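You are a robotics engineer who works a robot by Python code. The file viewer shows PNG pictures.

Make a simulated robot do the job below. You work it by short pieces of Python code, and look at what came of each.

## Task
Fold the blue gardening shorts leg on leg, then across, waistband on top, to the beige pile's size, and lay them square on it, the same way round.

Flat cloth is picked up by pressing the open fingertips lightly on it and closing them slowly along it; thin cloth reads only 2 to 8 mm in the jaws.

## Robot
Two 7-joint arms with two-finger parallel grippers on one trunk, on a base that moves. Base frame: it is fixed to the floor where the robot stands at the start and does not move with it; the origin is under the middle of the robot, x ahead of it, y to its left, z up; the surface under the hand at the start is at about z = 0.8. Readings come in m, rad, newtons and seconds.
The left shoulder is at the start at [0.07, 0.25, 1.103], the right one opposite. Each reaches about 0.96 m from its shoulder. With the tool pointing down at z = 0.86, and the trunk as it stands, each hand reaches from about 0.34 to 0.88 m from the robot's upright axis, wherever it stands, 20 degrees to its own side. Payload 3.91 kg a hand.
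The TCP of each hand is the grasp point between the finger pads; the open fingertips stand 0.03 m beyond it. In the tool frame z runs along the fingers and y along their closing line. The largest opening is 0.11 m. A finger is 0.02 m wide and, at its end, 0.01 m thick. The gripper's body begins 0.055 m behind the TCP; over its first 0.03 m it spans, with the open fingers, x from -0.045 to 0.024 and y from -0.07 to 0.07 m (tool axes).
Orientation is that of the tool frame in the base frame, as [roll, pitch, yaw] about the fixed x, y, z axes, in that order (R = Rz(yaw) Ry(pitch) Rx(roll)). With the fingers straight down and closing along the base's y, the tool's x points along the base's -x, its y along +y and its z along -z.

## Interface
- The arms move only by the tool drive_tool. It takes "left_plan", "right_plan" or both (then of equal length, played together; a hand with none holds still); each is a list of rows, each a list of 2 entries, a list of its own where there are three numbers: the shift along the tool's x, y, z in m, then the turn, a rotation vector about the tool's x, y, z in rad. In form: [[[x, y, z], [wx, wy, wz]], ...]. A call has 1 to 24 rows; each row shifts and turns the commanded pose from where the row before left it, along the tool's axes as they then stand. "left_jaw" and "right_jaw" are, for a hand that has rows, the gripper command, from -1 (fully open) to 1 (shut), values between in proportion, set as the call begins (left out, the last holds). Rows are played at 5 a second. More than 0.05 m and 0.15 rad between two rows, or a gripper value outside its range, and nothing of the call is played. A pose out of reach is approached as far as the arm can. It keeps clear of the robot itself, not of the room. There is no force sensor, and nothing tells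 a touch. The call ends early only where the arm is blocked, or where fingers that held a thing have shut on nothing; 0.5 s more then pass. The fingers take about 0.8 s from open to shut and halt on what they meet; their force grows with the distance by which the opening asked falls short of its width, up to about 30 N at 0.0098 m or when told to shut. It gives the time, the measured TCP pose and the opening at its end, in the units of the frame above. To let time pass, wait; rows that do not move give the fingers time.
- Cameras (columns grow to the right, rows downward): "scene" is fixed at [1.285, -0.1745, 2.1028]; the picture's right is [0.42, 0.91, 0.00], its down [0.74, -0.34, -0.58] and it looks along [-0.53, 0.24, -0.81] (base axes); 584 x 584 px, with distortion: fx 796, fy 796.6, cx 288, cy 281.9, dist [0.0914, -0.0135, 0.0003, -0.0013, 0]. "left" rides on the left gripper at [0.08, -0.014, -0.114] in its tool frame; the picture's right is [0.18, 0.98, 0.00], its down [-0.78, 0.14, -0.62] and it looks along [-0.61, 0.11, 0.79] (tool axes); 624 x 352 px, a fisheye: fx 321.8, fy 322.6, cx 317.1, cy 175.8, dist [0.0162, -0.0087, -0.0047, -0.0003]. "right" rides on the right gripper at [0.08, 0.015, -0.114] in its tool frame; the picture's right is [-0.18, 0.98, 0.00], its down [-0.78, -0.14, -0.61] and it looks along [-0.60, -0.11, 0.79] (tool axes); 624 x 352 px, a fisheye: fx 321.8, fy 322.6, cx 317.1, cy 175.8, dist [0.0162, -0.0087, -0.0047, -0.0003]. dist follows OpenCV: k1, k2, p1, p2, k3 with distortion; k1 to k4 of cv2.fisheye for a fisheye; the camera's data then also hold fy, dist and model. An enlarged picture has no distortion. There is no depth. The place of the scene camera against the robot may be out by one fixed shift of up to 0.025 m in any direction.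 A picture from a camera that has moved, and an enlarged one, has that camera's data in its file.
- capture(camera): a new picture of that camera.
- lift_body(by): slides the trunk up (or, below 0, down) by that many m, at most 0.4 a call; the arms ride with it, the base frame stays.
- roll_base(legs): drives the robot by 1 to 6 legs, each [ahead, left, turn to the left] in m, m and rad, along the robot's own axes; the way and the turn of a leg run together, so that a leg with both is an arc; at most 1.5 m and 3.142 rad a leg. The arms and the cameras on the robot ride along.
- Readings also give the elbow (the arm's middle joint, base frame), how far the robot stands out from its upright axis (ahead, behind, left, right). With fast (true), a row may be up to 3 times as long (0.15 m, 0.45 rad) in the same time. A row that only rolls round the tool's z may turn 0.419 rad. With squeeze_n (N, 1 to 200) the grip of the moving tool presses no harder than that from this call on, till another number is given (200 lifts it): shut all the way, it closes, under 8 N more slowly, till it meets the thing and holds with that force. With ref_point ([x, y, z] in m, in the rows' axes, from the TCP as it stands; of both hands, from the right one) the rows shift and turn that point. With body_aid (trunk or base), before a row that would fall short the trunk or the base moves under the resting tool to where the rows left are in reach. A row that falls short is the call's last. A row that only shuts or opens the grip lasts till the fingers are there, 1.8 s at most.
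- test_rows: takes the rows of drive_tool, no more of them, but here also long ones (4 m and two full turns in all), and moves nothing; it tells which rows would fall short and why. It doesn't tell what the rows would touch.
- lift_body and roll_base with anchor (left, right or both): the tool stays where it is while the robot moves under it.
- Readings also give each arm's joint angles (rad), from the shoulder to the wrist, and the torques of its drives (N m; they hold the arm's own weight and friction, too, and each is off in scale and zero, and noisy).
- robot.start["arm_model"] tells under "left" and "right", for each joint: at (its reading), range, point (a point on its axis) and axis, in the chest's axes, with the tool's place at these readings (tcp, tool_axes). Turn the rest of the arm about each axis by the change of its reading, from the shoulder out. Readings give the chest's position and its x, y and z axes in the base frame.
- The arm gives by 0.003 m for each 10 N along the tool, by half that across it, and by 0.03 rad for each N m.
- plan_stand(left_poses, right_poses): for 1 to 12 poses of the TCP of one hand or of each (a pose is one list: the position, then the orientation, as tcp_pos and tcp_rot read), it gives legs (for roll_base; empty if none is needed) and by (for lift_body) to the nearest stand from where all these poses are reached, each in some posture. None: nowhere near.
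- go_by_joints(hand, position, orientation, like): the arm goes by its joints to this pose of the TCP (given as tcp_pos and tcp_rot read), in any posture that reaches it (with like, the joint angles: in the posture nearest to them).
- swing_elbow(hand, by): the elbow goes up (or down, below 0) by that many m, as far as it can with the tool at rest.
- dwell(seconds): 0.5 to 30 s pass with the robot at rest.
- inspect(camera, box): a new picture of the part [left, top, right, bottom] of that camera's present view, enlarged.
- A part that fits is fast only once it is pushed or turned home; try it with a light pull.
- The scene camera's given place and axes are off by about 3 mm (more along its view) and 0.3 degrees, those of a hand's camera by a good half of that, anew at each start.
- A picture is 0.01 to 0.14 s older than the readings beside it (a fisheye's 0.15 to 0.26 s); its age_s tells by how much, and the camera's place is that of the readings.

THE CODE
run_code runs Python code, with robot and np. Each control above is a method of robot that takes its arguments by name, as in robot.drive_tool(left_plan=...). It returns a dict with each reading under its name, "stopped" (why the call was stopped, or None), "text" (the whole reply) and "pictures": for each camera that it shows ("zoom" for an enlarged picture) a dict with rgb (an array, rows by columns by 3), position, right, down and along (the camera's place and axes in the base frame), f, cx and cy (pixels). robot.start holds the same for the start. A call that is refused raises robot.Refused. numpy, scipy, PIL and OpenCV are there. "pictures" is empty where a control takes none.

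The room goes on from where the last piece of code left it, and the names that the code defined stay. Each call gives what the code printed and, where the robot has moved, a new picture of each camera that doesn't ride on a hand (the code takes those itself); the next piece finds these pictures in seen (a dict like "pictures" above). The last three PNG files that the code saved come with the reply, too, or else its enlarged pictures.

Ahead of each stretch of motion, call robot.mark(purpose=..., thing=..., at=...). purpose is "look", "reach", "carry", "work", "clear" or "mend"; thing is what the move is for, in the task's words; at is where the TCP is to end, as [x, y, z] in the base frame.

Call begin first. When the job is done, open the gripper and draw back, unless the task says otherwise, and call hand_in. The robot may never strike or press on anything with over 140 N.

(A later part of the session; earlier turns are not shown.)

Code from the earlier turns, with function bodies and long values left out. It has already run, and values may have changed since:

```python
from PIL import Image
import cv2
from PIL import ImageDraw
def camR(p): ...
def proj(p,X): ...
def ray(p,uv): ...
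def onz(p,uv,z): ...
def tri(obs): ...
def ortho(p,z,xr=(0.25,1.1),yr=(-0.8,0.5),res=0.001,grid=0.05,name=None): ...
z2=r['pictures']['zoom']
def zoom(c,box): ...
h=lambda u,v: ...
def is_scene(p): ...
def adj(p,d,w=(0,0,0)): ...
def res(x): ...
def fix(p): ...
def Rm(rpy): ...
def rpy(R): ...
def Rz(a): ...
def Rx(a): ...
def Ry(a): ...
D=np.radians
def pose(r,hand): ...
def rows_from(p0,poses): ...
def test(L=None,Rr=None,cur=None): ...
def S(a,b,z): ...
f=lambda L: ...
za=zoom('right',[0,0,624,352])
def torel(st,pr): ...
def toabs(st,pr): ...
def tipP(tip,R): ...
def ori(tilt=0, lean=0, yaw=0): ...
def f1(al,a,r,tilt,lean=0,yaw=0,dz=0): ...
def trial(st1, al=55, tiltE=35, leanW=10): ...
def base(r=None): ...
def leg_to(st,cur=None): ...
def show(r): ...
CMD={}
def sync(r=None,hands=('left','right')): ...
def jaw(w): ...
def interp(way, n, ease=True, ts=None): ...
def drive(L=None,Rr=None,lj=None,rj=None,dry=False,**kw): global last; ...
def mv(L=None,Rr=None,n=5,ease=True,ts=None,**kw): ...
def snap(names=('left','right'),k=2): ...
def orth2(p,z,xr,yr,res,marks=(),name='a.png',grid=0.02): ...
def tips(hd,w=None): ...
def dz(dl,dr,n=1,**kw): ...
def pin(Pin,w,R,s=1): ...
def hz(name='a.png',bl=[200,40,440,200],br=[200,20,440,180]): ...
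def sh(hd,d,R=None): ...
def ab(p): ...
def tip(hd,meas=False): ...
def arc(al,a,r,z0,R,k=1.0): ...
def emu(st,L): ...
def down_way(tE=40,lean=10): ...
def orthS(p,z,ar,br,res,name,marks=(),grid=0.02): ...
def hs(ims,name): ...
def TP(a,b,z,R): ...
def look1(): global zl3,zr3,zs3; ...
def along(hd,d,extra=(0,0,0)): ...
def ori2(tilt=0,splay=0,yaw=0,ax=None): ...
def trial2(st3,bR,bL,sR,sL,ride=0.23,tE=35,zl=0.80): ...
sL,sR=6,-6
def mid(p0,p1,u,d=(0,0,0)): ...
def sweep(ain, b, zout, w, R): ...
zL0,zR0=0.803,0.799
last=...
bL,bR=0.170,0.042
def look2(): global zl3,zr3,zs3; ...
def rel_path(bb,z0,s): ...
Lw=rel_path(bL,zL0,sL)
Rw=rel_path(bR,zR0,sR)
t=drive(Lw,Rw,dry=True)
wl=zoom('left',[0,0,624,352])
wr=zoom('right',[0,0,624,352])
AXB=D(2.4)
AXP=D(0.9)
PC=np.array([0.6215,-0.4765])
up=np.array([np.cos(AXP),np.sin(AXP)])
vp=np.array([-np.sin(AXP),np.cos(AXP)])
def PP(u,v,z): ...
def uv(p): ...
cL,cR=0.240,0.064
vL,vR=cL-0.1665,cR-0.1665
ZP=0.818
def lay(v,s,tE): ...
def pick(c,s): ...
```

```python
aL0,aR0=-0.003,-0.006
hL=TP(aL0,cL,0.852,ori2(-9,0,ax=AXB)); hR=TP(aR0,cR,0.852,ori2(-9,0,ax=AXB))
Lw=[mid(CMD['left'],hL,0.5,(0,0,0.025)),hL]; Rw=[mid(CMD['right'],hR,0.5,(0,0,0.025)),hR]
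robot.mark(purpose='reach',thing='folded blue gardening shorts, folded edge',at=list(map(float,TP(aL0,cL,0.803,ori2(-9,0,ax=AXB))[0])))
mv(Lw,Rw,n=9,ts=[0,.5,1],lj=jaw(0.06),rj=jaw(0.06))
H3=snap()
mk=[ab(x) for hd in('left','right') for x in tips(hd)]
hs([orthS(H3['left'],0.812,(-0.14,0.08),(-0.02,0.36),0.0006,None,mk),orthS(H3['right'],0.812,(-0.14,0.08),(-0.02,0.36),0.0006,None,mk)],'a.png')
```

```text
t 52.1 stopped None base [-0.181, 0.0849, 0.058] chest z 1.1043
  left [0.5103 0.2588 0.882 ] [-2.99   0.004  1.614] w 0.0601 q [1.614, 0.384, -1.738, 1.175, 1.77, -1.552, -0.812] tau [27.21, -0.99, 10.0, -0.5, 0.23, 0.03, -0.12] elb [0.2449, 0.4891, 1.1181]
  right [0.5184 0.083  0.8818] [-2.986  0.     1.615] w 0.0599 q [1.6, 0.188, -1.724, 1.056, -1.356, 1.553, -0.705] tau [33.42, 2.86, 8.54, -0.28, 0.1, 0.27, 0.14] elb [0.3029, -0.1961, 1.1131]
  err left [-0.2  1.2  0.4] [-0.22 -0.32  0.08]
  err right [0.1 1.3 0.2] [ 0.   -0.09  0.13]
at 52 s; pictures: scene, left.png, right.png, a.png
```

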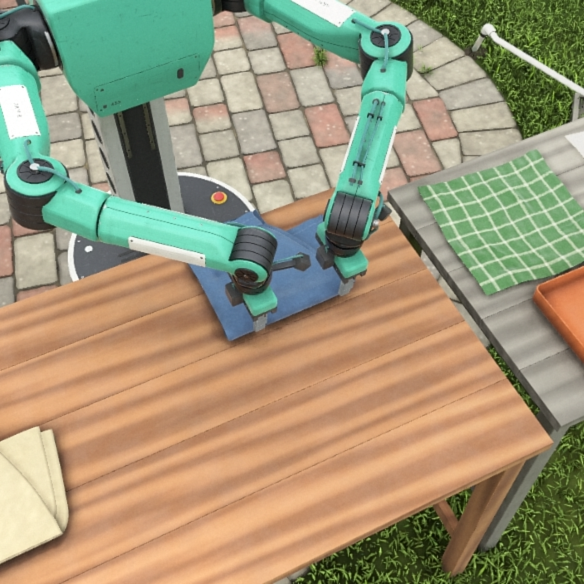

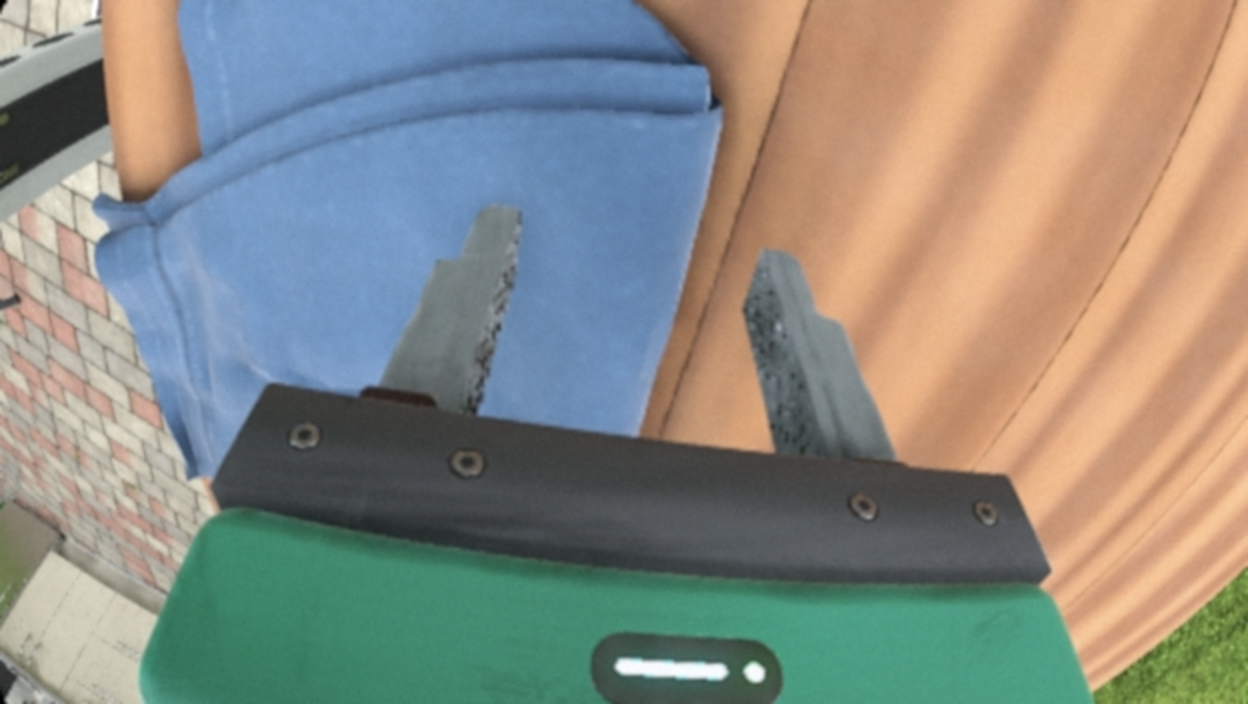

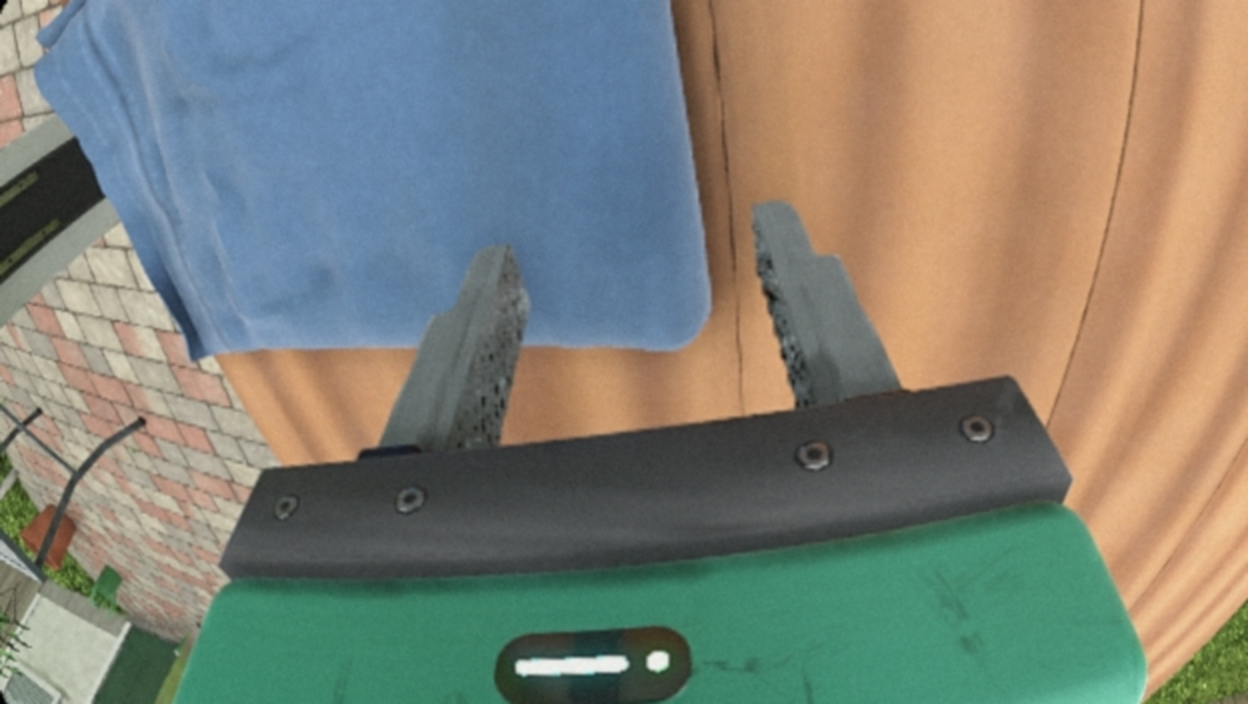

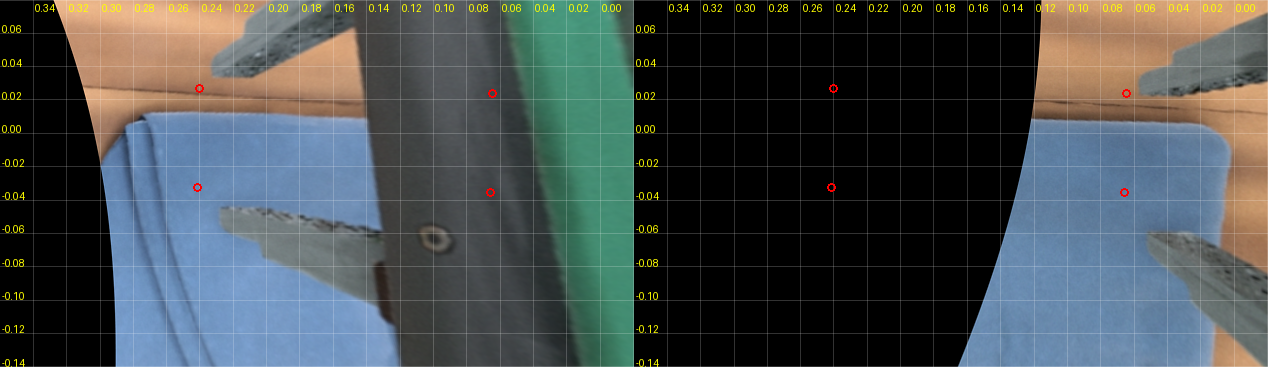

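```python
aL0,aR0=-0.005,-0.009
mv([TP(aL0,cL,0.8045,ori2(-9,0,ax=AXB))],[TP(aR0,cR,0.801,ori2(-9,0,ax=AXB))],n=4)
hz(bl=[180,20,460,220],br=[180,0,460,200]);
```

```text
t 53.6 stopped None base [-0.181, 0.085, 0.058] chest z 1.1041
  left [0.509  0.259  0.8356] [-2.988  0.     1.615] w 0.0599 q [1.545, 0.375, -1.744, 1.154, 1.726, -1.503, -0.82] tau [23.57, -0.7, 7.98, -0.34, 0.2, 0.32, -0.2] elb [0.246, 0.4849, 1.0911]
  right [0.5152 0.0827 0.8322] [-2.986  0.     1.613] w 0.0599 q [1.534, 0.182, -1.747, 1.044, -1.393, 1.492, -0.712] tau [31.03, 2.12, 7.48, 0.09, 0.18, 0.41, 0.08] elb [0.303, -0.1941, 1.087]
  err left [0.5 1.6 1.5] [ 0.01 -0.2   0.13]
  err right [-0.1  1.2  1.6] [ 0.   -0.09  0.02]
at 54 s; pictures: scene, a.png
```

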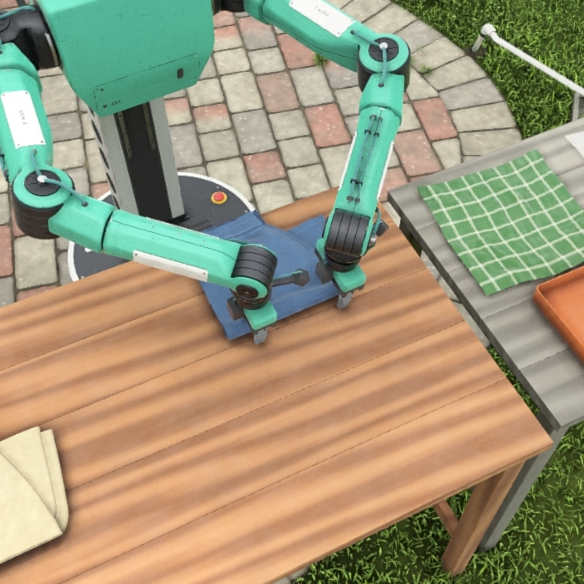

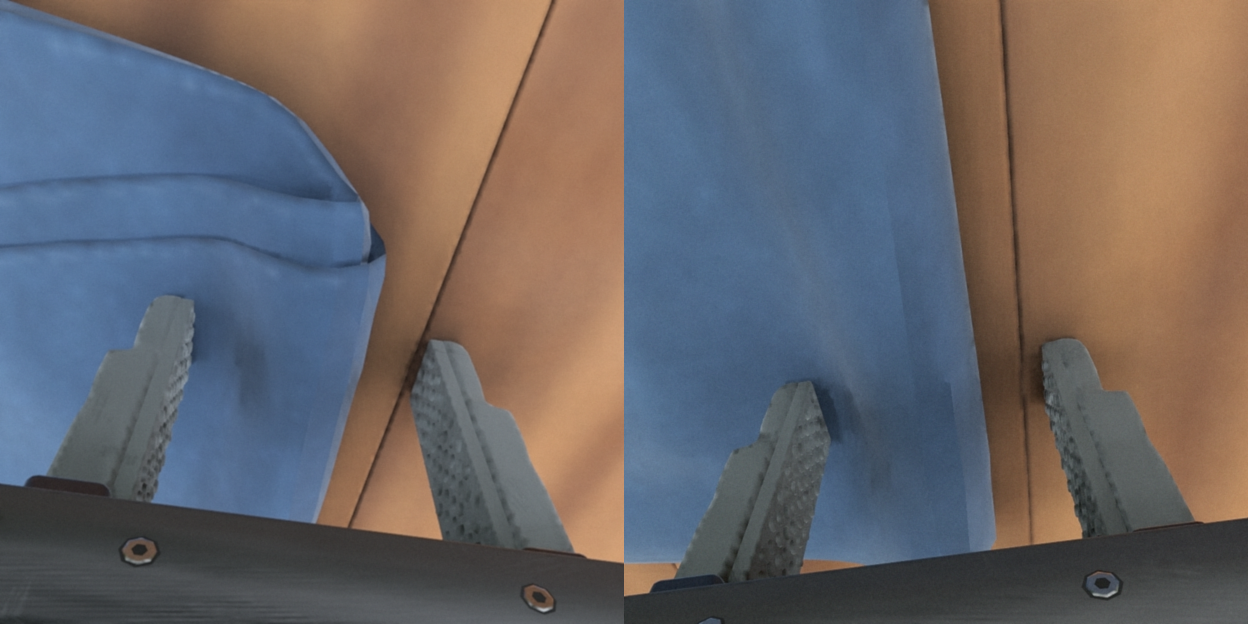

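```python
print(last['time'],tip('left'),tip('right'))
zoL=(tip('left')+CMD['left'][1][:,1]*0.03)[2]; zoR=(tip('right')+CMD['right'][1][:,1]*0.03)[2]
aiL=ab(tip('left')-CMD['left'][1][:,1]*0.03); aiR=ab(tip('right')-CMD['right'][1][:,1]*0.03)
print(zoL,zoR,aiL,aiR)
mv([sweep(aiL[0]+0.002,aiL[1],zoL,0.032,ori2(-14,0,ax=AXB))],[sweep(aiR[0]+0.002,aiR[1],zoR,0.032,ori2(-14,0,ax=AXB))],n=2,ease=False,lj=jaw(0.032),rj=jaw(0.032),squeeze_n=30)
hz(bl=[180,20,460,220],br=[180,0,460,200]);
```

```text
53.6 [0.50385768 0.25724711 0.8045    ] [0.51060968 0.08133119 0.801     ]
0.7998069660487931 0.7963069660487931 [-0.03462519  0.24056883] [-0.03862519  0.06456883]
t 54.5 stopped None base [-0.1809, 0.085, 0.058] chest z 1.104
  left [0.5013 0.2586 0.8351] [-2.908  0.     1.616] w 0.0326 q [1.534, 0.36, -1.733, 1.117, 1.772, -1.567, -0.84] tau [22.59, -1.43, 7.54, 1.56, 0.9, -0.25, -0.22] elb [0.2479, 0.4789, 1.087]
  right [0.5066 0.0824 0.8319] [-2.908  0.     1.613] w 0.0328 q [1.524, 0.171, -1.735, 1.011, -1.346, 1.55, -0.733] tau [27.82, 0.71, 6.43, 0.66, 0.74, 0.87, 0.12] elb [0.303, -0.1888, 1.0821]
  err left [2.3 1.5 2.3] [ 0.03 -0.62  0.19]
  err right [0.8 1.2 2.6] [ 0.03 -0.62  0.02]
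at 55 s; pictures: scene, a.png
```

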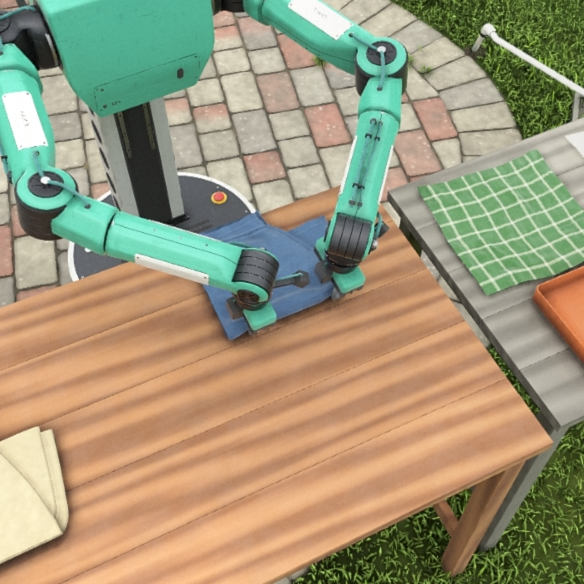

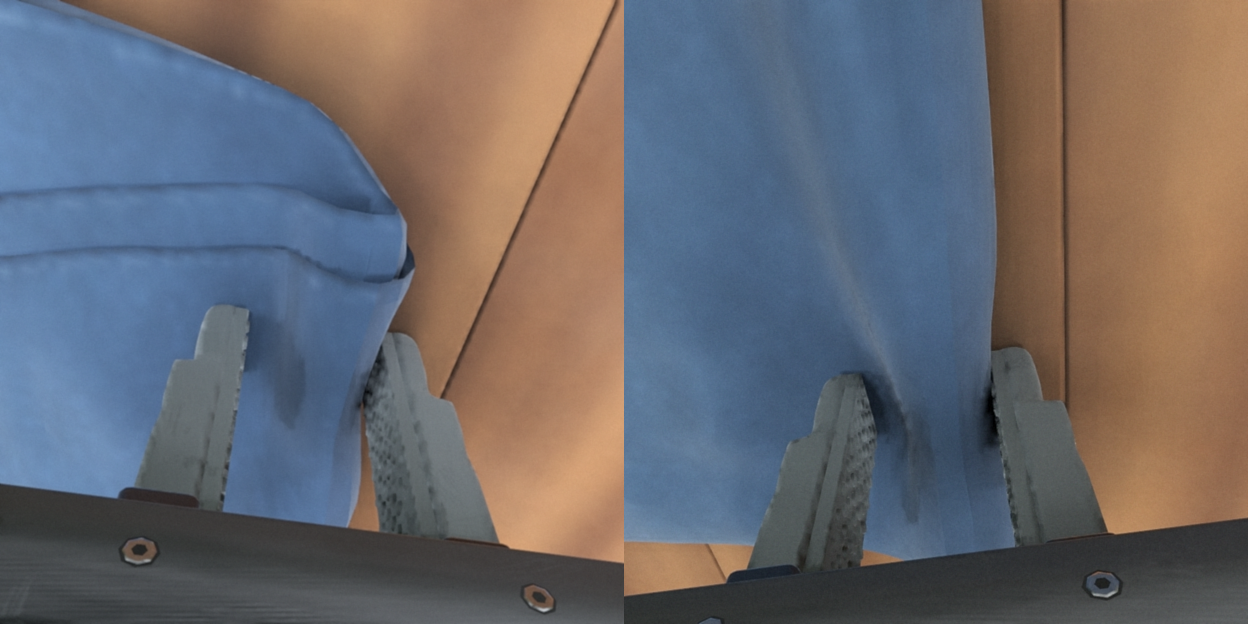

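```python
mv([sweep(aiL[0]+0.004,aiL[1],zoL+0.0025,0.009,ori2(-14,0,ax=AXB))],[sweep(aiR[0]+0.004,aiR[1],zoR+0.0025,0.009,ori2(-14,0,ax=AXB))],n=2,ease=False,lj=1,rj=1,squeeze_n=30)
hz(bl=[180,20,460,220],br=[180,0,460,200]);
z=zoom('scene',[190,240,380,370]); Image.fromarray(z['rgb']).resize((1168,1168),Image.LANCZOS).save('b.png')
```

```text
t 56.5 stopped None base [-0.1811, 0.0849, 0.058] chest z 1.106
  left [0.4904 0.2569 0.8384] [-2.899  0.005  1.612] w 0.0086 q [1.539, 0.375, -1.745, 1.155, 1.787, -1.56, -0.824] tau [20.31, 0.93, 5.61, -1.21, -0.74, -0.08, -0.11] elb [0.2462, 0.4851, 1.0911]
  right [0.4961 0.0829 0.833 ] [-2.892 -0.003  1.615] w 0.0085 q [1.52, 0.18, -1.733, 1.04, -1.337, 1.555, -0.716] tau [27.46, 4.35, 5.42, -0.06, -0.49, 0.33, 0.13] elb [0.3019, -0.193, 1.083]
  err left [0.5 0.2 5.9] [-0.28 -0.11 -0.04]
  err right [-0.5  2.1  4. ] [0.16 0.31 0.13]
at 56 s; pictures: scene, a.png, b.png
```

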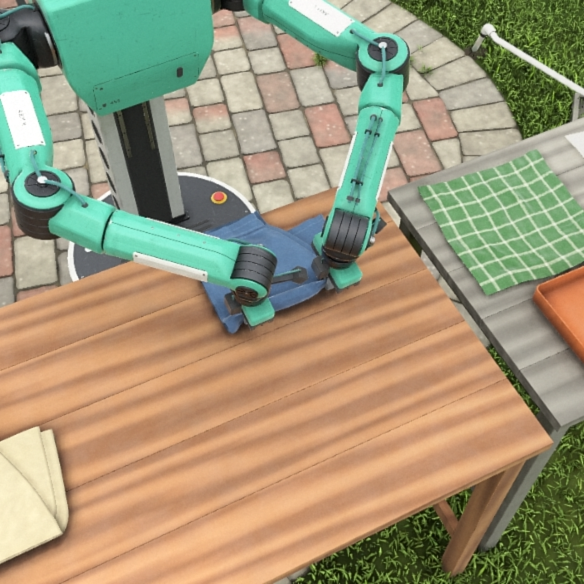

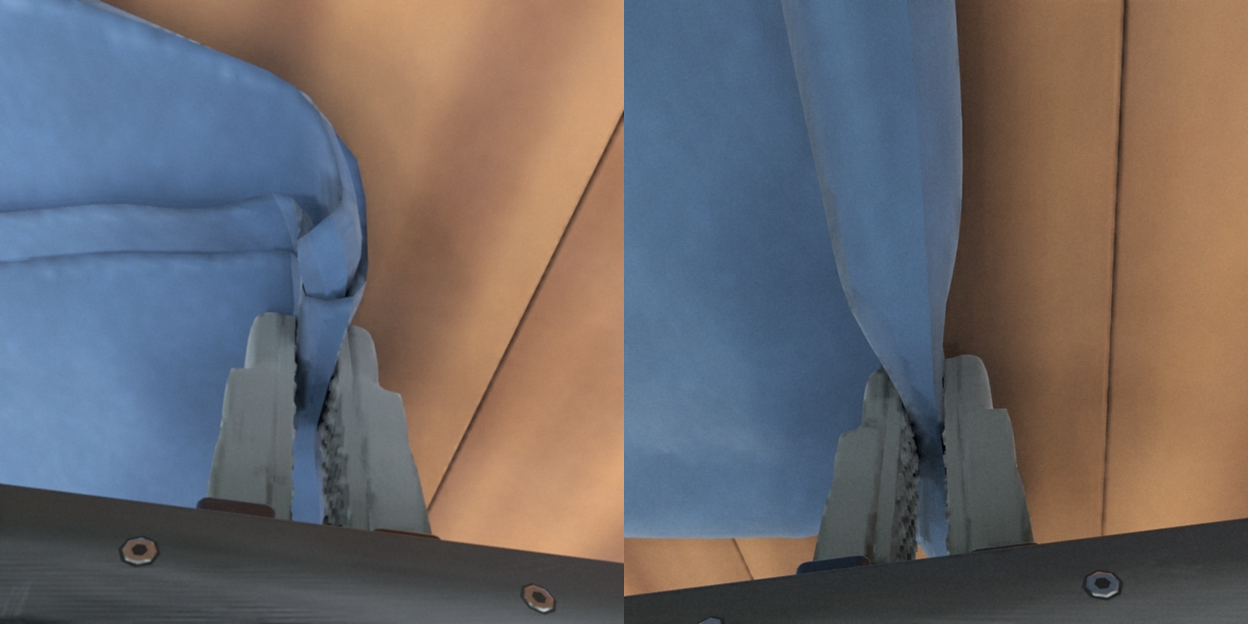

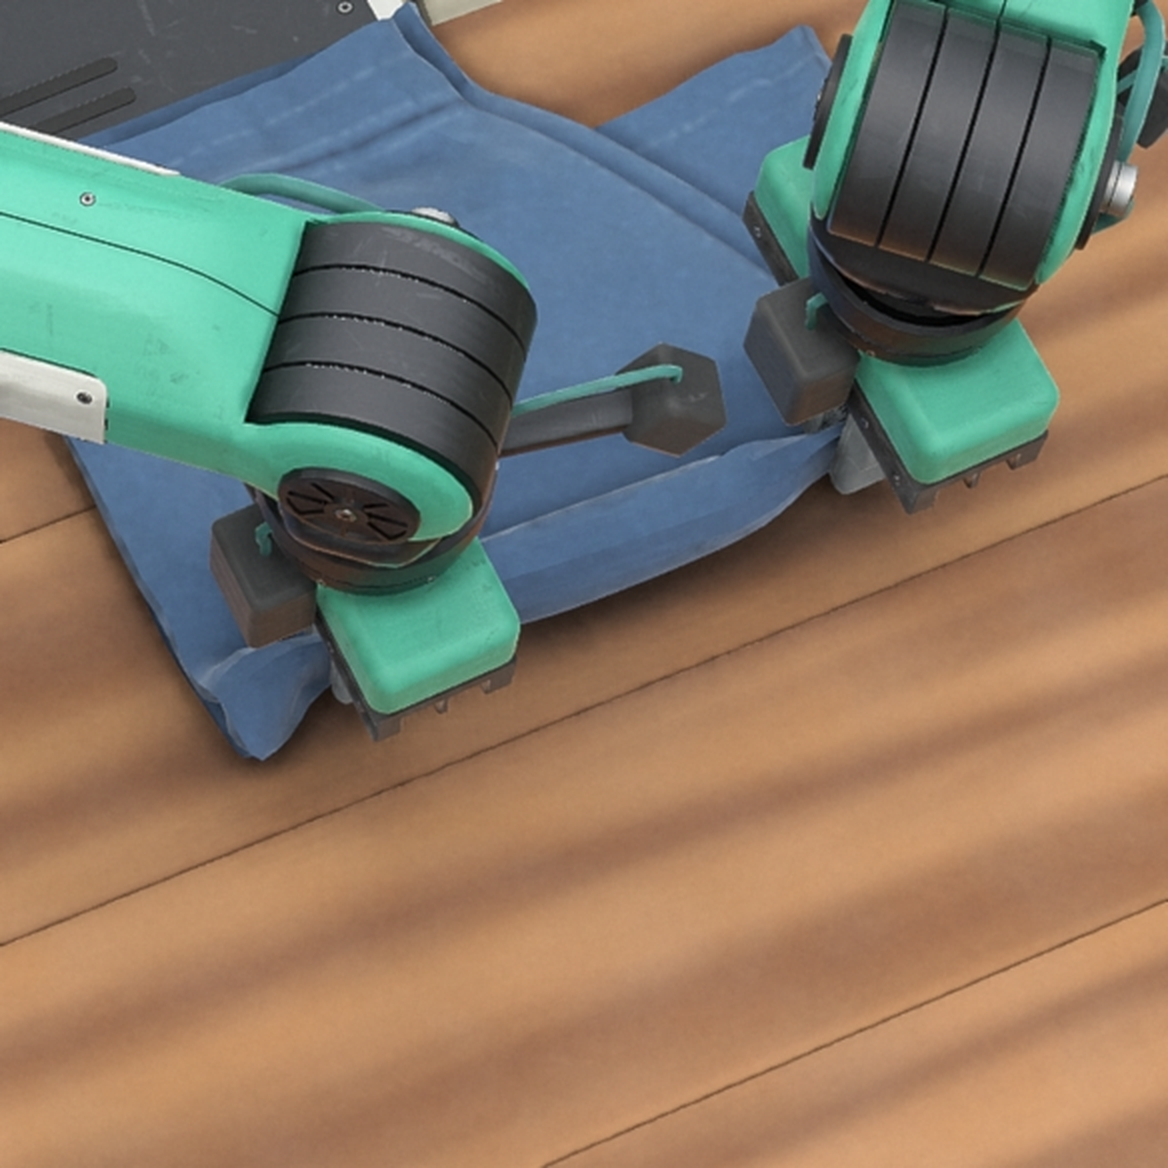

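```python
tL,tR=ab(tip('left')),ab(tip('right')); print(tL,tR)
def liftway(t,z0):
    return [TP(t[0]-0.008,t[1],z0+0.035,ori2(-16,0,ax=AXB)),TP(t[0]-0.09,t[1]+0.0017,z0+0.14,ori2(-12,0,ax=AXB)),TP(t[0]-0.19,t[1]+0.0036,z0+0.24,ori2(-5,0,ax=AXB)),TP(t[0]-0.258,t[1]+0.005,z0+0.295,ori2(0,0,ax=AXB))]
Lw=liftway(tL,0.805); Rw=liftway(tR,0.801)
t=mv(Lw,Rw,n=14,dry=True); print(t)
if 'every row' in t:
    robot.mark(purpose='carry',thing='folded blue gardening shorts onto the beige pile',at=list(map(float,PP(0.115,0.0735,0.865))))
    mv(Lw,Rw,n=14)
    zl3=zoom('left',[60,0,560,260]); zr3=zoom('right',[60,0,560,260]); zs3=zoom('scene',[110,90,370,350])
    hs([zl3['rgb'],zr3['rgb']],'a.png'); Image.fromarray(zs3['rgb']).resize((1168,1168),Image.LANCZOS).save('b.png')
```

```text
[-0.02625966  0.24048501] [-0.03025966  0.06448501]
every row is in reach
t 60.4 stopped None base [-0.181, 0.0849, 0.058] chest z 1.1053
  left [0.2228 0.2463 1.1296] [3.136 0.    1.613] w 0.0074 q [2.063, 0.724, -1.482, 2.114, 2.1, -1.723, -0.14] tau [17.2, -3.59, 9.22, -3.68, 0.11, 0.15, -0.17] elb [0.1351, 0.601, 1.255]
  right [0.2306 0.0701 1.1264] [-3.138  0.     1.611] w 0.0077 q [2.035, 0.443, -1.461, 1.997, -1.059, 1.667, 0.049] tau [23.89, 2.29, 8.61, -3.85, 0.04, 0.3, 0.13] elb [0.242, -0.298, 1.2729]
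  err left [-2.   0.6 -0.4] [ 0.01 -0.32  0.02]
  err right [-0.9  0.3  0.4] [-0.01  0.21 -0.1 ]
at 61 s; pictures: scene, a.png, b.png
```

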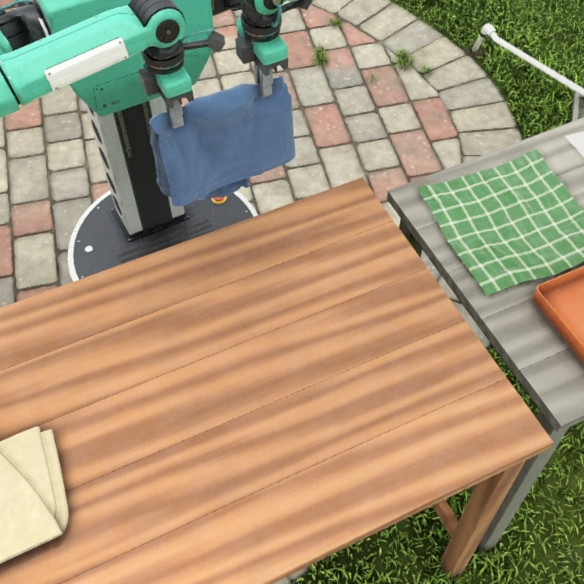

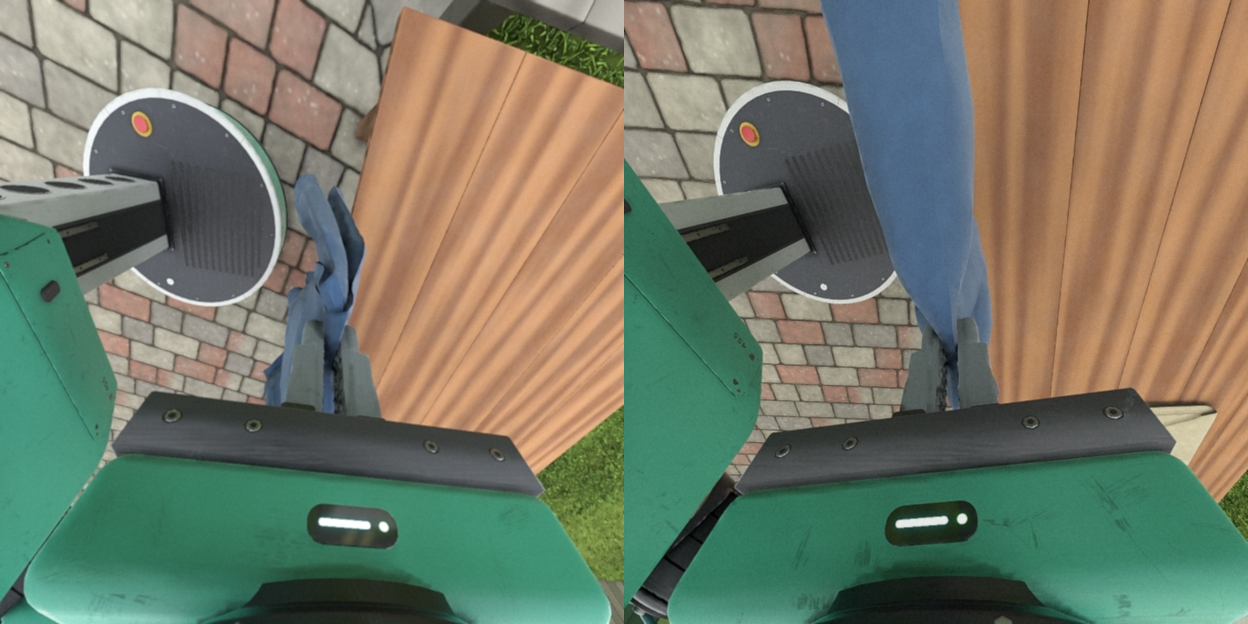

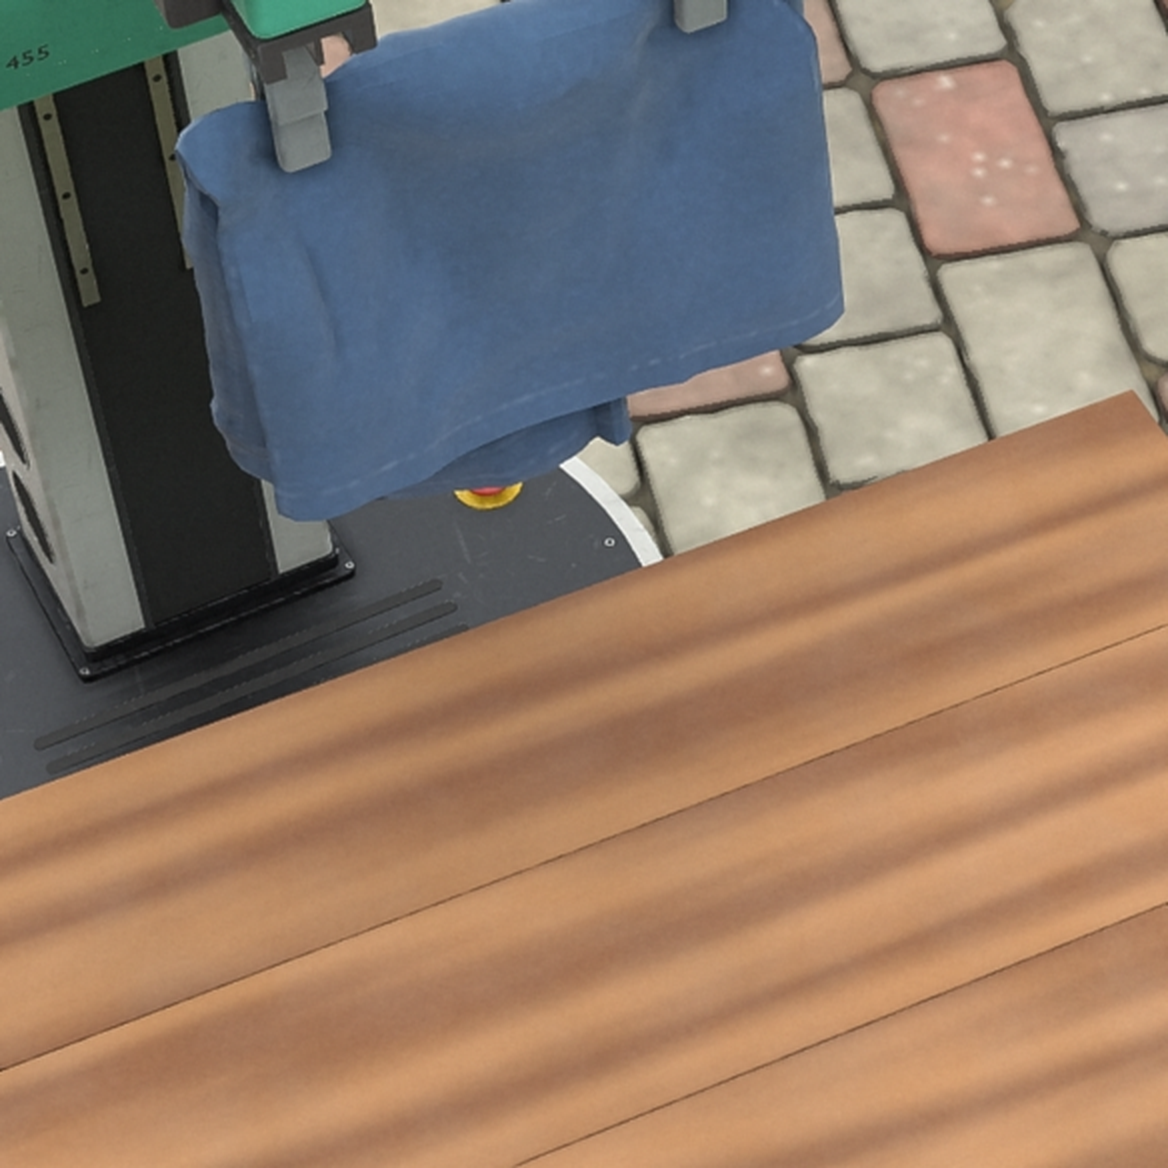

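```python
sync()
zz=fix(zs3)
for nm,q in dict(waist=h(628,440),hemL=h(840,322),hemR=h(285,517)).items():
    v=ray(zz,[q])[0]; o=zz['position']
    print(nm,[(o+v*(x-o[0])/v[0]).round(3).tolist() for x in (0.20,0.23,0.26)])
vL,vR=0.2405-0.1665,0.0645-0.1665
m0=(tip('left')+tip('right'))/2; dl=tip('left')-tip('right'); ang=np.arctan2(-dl[0],dl[1]); dth=AXP-ang
m1=PP(-0.138,(vL+vR)/2,m0[2]); b=base(); c=m1+Rz(dth)@(np.array([b[0],b[1],m0[2]])-m0); st5=(c[0],c[1],b[2]+dth); print(st5,np.degrees(dth))
t=test(emu(st5,lay(vL,0,35)),emu(st5,lay(vR,0,35))); print(t)
print(test(emu(st5,lay(vL,0,30)),emu(st5,lay(vR,0,30))))
```

```text
waist [[0.2, 0.215, 0.825], [0.23, 0.203, 0.86], [0.26, 0.192, 0.895]]
hemL [[0.2, 0.327, 0.856], [0.23, 0.313, 0.891], [0.26, 0.299, 0.925]]
hemR [[0.2, 0.043, 0.852], [0.23, 0.036, 0.886], [0.26, 0.03, 0.921]]
(np.float64(0.07417862164067762), np.float64(-0.5549459995191642), np.float64(0.031031330836797037)) -1.5451909221361395
right hand would fall short: row 4 (row 4: joint 6 at its end (1 is at the shoulder); short by 0.011 m and 0.0 rad; no clear posture reaches the last pose from here; it does with the base 0.1 m ahead and 0.0 to the left; it does with the tool turned by [0.314, -0.349, -0.209] rad about the base axes; with body_aid the robot looks for a place from which the rows are in reach)
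every row is in reach
at 63 s; pictures: scene
```

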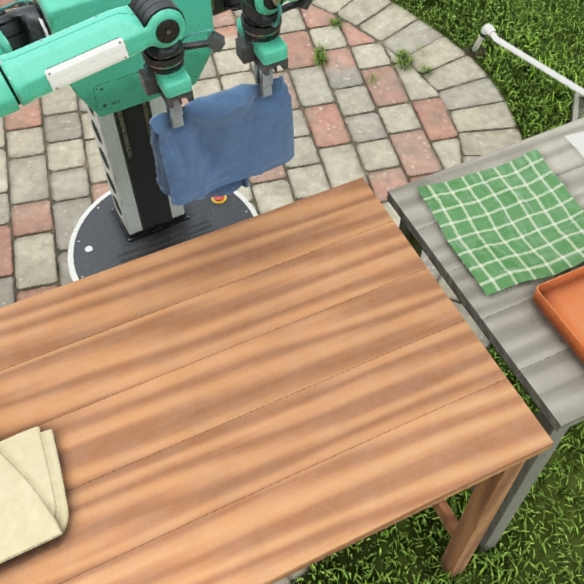

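```python
print('right leg',onz(wl,[h(529,638),h(530,648),h(541,636)],0.0).round(3))
print('left leg',onz(wl,[h(534,232),h(553,243)],0.0).round(3),onz(wr,[h(505,330),h(521,330)],0.0).round(3))
q=[(83,165),(100,110),(150,88),(215,106),(268,165),(280,235),(255,292),(205,305),(150,285)]
for z in (0.2,0.25,0.3):
    X=onz(zl3,q,z)[:,:2]; A_=np.c_[2*X,np.ones(len(X))]; s=np.linalg.lstsq(A_,(X**2).sum(1),rcond=None)[0]; print(z,s[:2].round(3),np.sqrt(s[2]+s[:2]@s[:2]).round(3))
print(robot.plan_stand(left_poses=f(lay(vL,0,30)),right_poses=f(lay(vR,0,30)))['text'])
z=zoom('left',[150,110,330,230]); Image.fromarray(z['rgb']).save('a.png')
```

```text
right leg [[ 0.303 -0.831  0.   ]
 [ 0.309 -0.906  0.   ]
 [ 0.359 -0.823  0.   ]]
left leg [[0.292 0.406 0.   ]
 [0.331 0.403 0.   ]] [[0.285 0.394 0.   ]
 [0.324 0.393 0.   ]]
0.2 [-0.203  0.081] 0.307
0.25 [-0.183  0.093] 0.292
0.3 [-0.164  0.105] 0.277
legs: [[0.375, -0.6, 0.0]]
by: 0.0
at 63 s; pictures: scene, a.png
```

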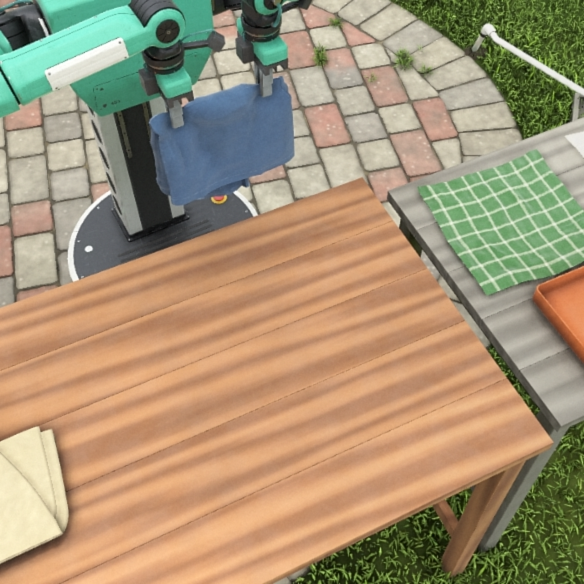

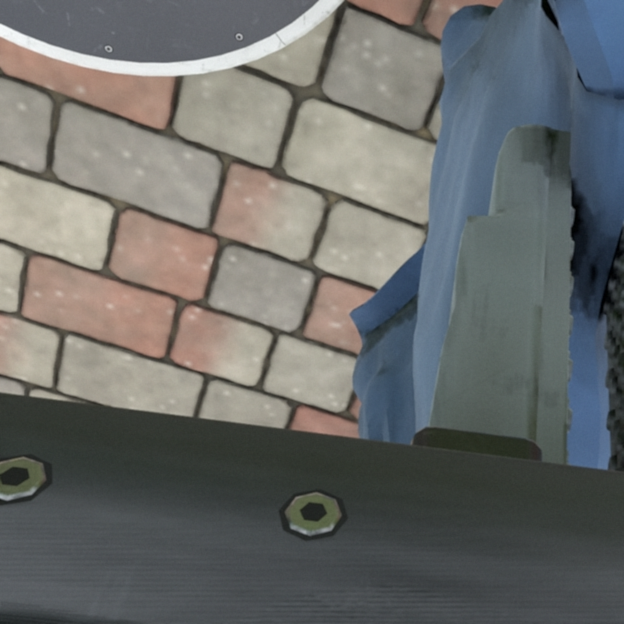

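```python
st5=(0.076,-0.552,st5[2])
last=robot.roll_base(legs=[leg_to(st5)]); show(last); sync(); print(uv(tip('left')),uv(tip('right')),vL,vR)
wl=zoom('left',[0,0,624,352]); wr=zoom('right',[0,0,624,352])
Image.fromarray(wl['rgb']).resize((1248,1248),Image.LANCZOS).save('a.png'); Image.fromarray(wr['rgb']).resize((1248,1248),Image.LANCZOS).save('b.png')
```

```text
t 66.6 stopped None base [0.0834, -0.5587, 0.049] chest z 1.1052
  left [ 0.4846 -0.4003  1.1296] [3.137 0.    1.599] w 0.0074 q [2.065, 0.724, -1.482, 2.114, 2.1, -1.723, -0.14] tau [15.84, -2.76, 9.39, -3.9, 0.0, 0.24, -0.28] elb [0.4021, -0.0461, 1.2549]
  right [ 0.4901 -0.5767  1.1269] [-3.138e+00  2.000e-03  1.597e+00] w 0.0077 q [2.035, 0.443, -1.461, 1.997, -1.059, 1.667, 0.049] tau [22.72, 2.13, 8.65, -4.28, -0.09, 0.43, 0.07] elb [0.4969, -0.9459, 1.2731]
[-0.13554845  0.07834265] [-0.13306481 -0.09818482] 0.07399999999999998 -0.10200000000000001
at 67 s; pictures: scene, a.png, b.png
```

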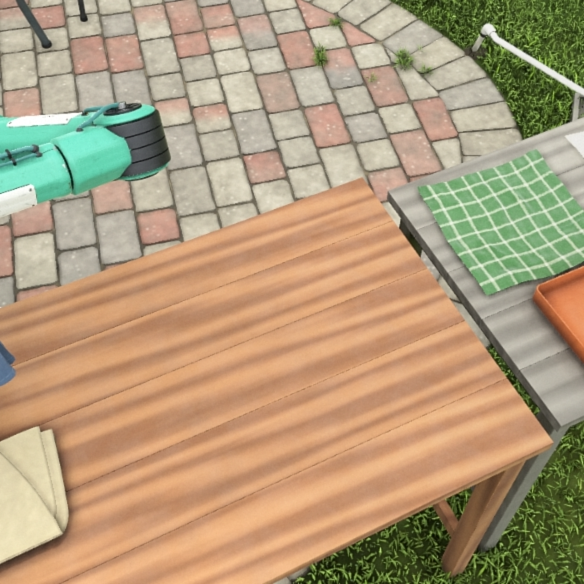

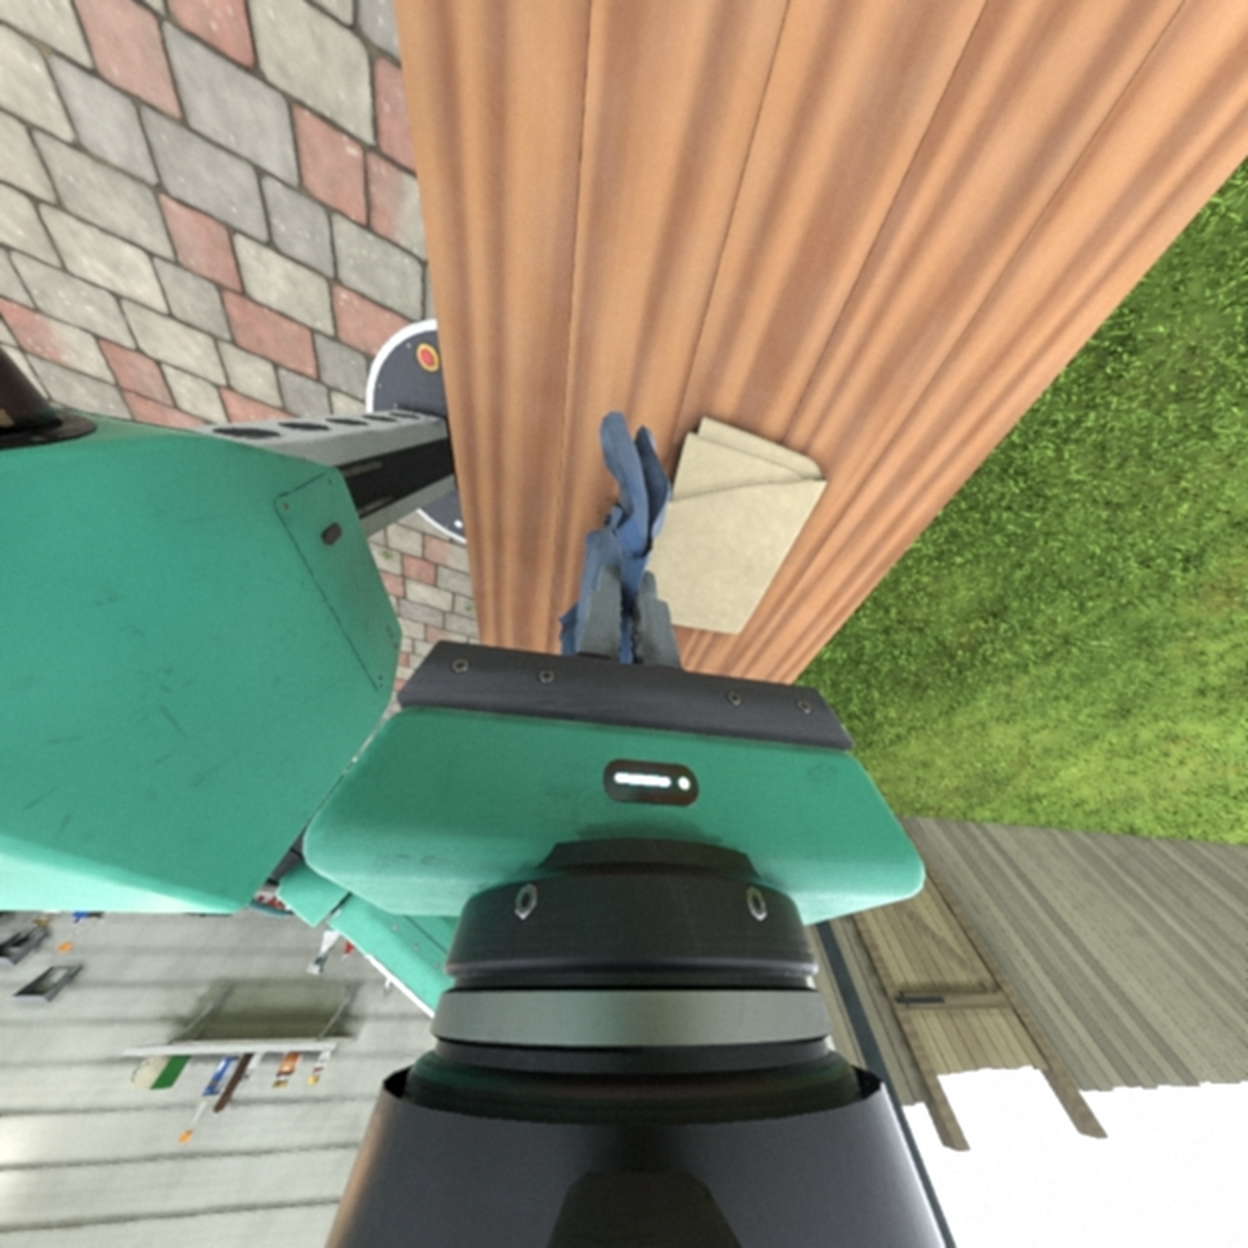

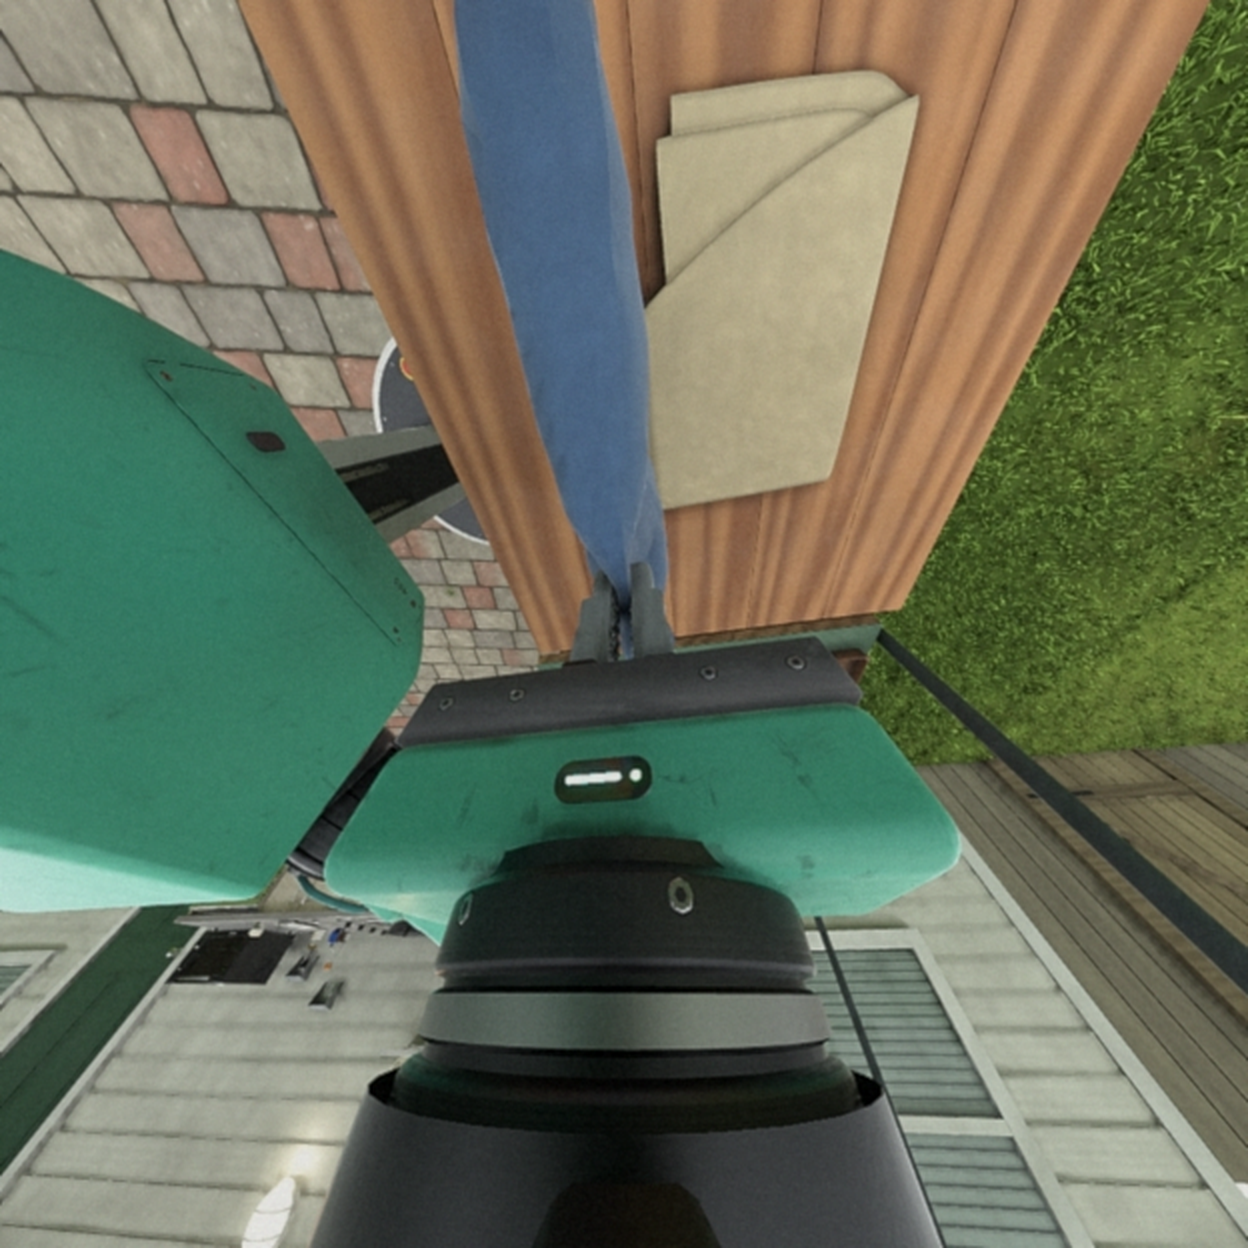

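```python
def orthP(p,z,ur=(-0.2,0.2),vr=(-0.22,0.22),res=0.0007,name=None,marks=(),grid=0.02):
    us=np.arange(ur[1],ur[0],-res); vs=np.arange(vr[1],vr[0],-res)
    A_,B_=np.meshgrid(us,vs,indexing='ij'); XY=PC+A_[...,None]*up+B_[...,None]*vp
    q=proj(p,np.concatenate([XY,np.full(A_.shape+(1,),z)],-1)).astype(np.float32)
    im=Image.fromarray(cv2.remap(p['rgb'],q[...,0],q[...,1],cv2.INTER_CUBIC)); d=ImageDraw.Draw(im,'RGBA')
    for x in np.arange(np.ceil(ur[0]/grid)*grid,ur[1],grid):
        r=(ur[1]-x)/res; d.line([(0,r),(im.width,r)],fill=(255,255,255,50)); d.text((2,r-10),f'{x:.2f}',fill=(255,255,0,255))
    for y in np.arange(np.ceil(vr[0]/grid)*grid,vr[1],grid*2):
        c=(vr[1]-y)/res; d.line([(c,0),(c,im.height)],fill=(255,255,255,50)); d.text((c+2,2),f'{y:.2f}',fill=(255,255,0,255))
    if len(marks):
        pts_=[((vr[1]-m[1])/res,(ur[1]-m[0])/res) for m in marks]; d.line(pts_+pts_[:1],fill=(255,0,0,255),width=1)
    if name: im.save(name)
    return im
pl=zoom('left',[310,70,540,220]); pr=zoom('right',[290,0,560,150])
outl=[uv(x) for x in [(0.4835,-0.44),(0.487,-0.635),(0.757,-0.632),(0.754,-0.353),(0.72,-0.333),(0.565,-0.320),(0.552,-0.340),(0.555,-0.421),(0.527,-0.438)]]
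print(np.round(outl,3))
hs([orthP(wl,0.818,marks=outl),orthP(wr,0.816,marks=outl)],'a.png')
for nm,obs in dict(fl=[(wl,h(825,481)),(wr,h(918,97))],fr=[(wl,h(737,633)),(wr,h(829,478))],h1=[(wl,h(687,433)),(wr,h(657,138))],h2=[(wl,h(703,417)),(wr,h(672,94))]).items():
    X,e=tri(obs); print(nm,X.round(4),uv(X).round(4),e)
Image.fromarray(zoom('left',[230,40,400,220])['rgb']).save('b.png')
```

```text
[[-0.137  0.039]
 [-0.137 -0.156]
 [ 0.133 -0.158]
 [ 0.134  0.121]
 [ 0.101  0.142]
 [-0.054  0.157]
 [-0.067  0.138]
 [-0.066  0.057]
 [-0.094  0.04 ]]
fl [ 0.754  -0.3531  0.8149] [0.1345 0.1213] [0.0007, 0.0007]
fr [ 0.7542 -0.6223  0.8199] [ 0.1304 -0.1479] [0.0016, 0.0016]
h1 [ 0.5541 -0.3396  0.8141] [-0.0653  0.138 ] [0.0, 0.0]
h2 [ 0.5683 -0.3204  0.8086] [-0.0507  0.1569] [0.0004, 0.0004]
at 68 s; pictures: a.png, b.png
```

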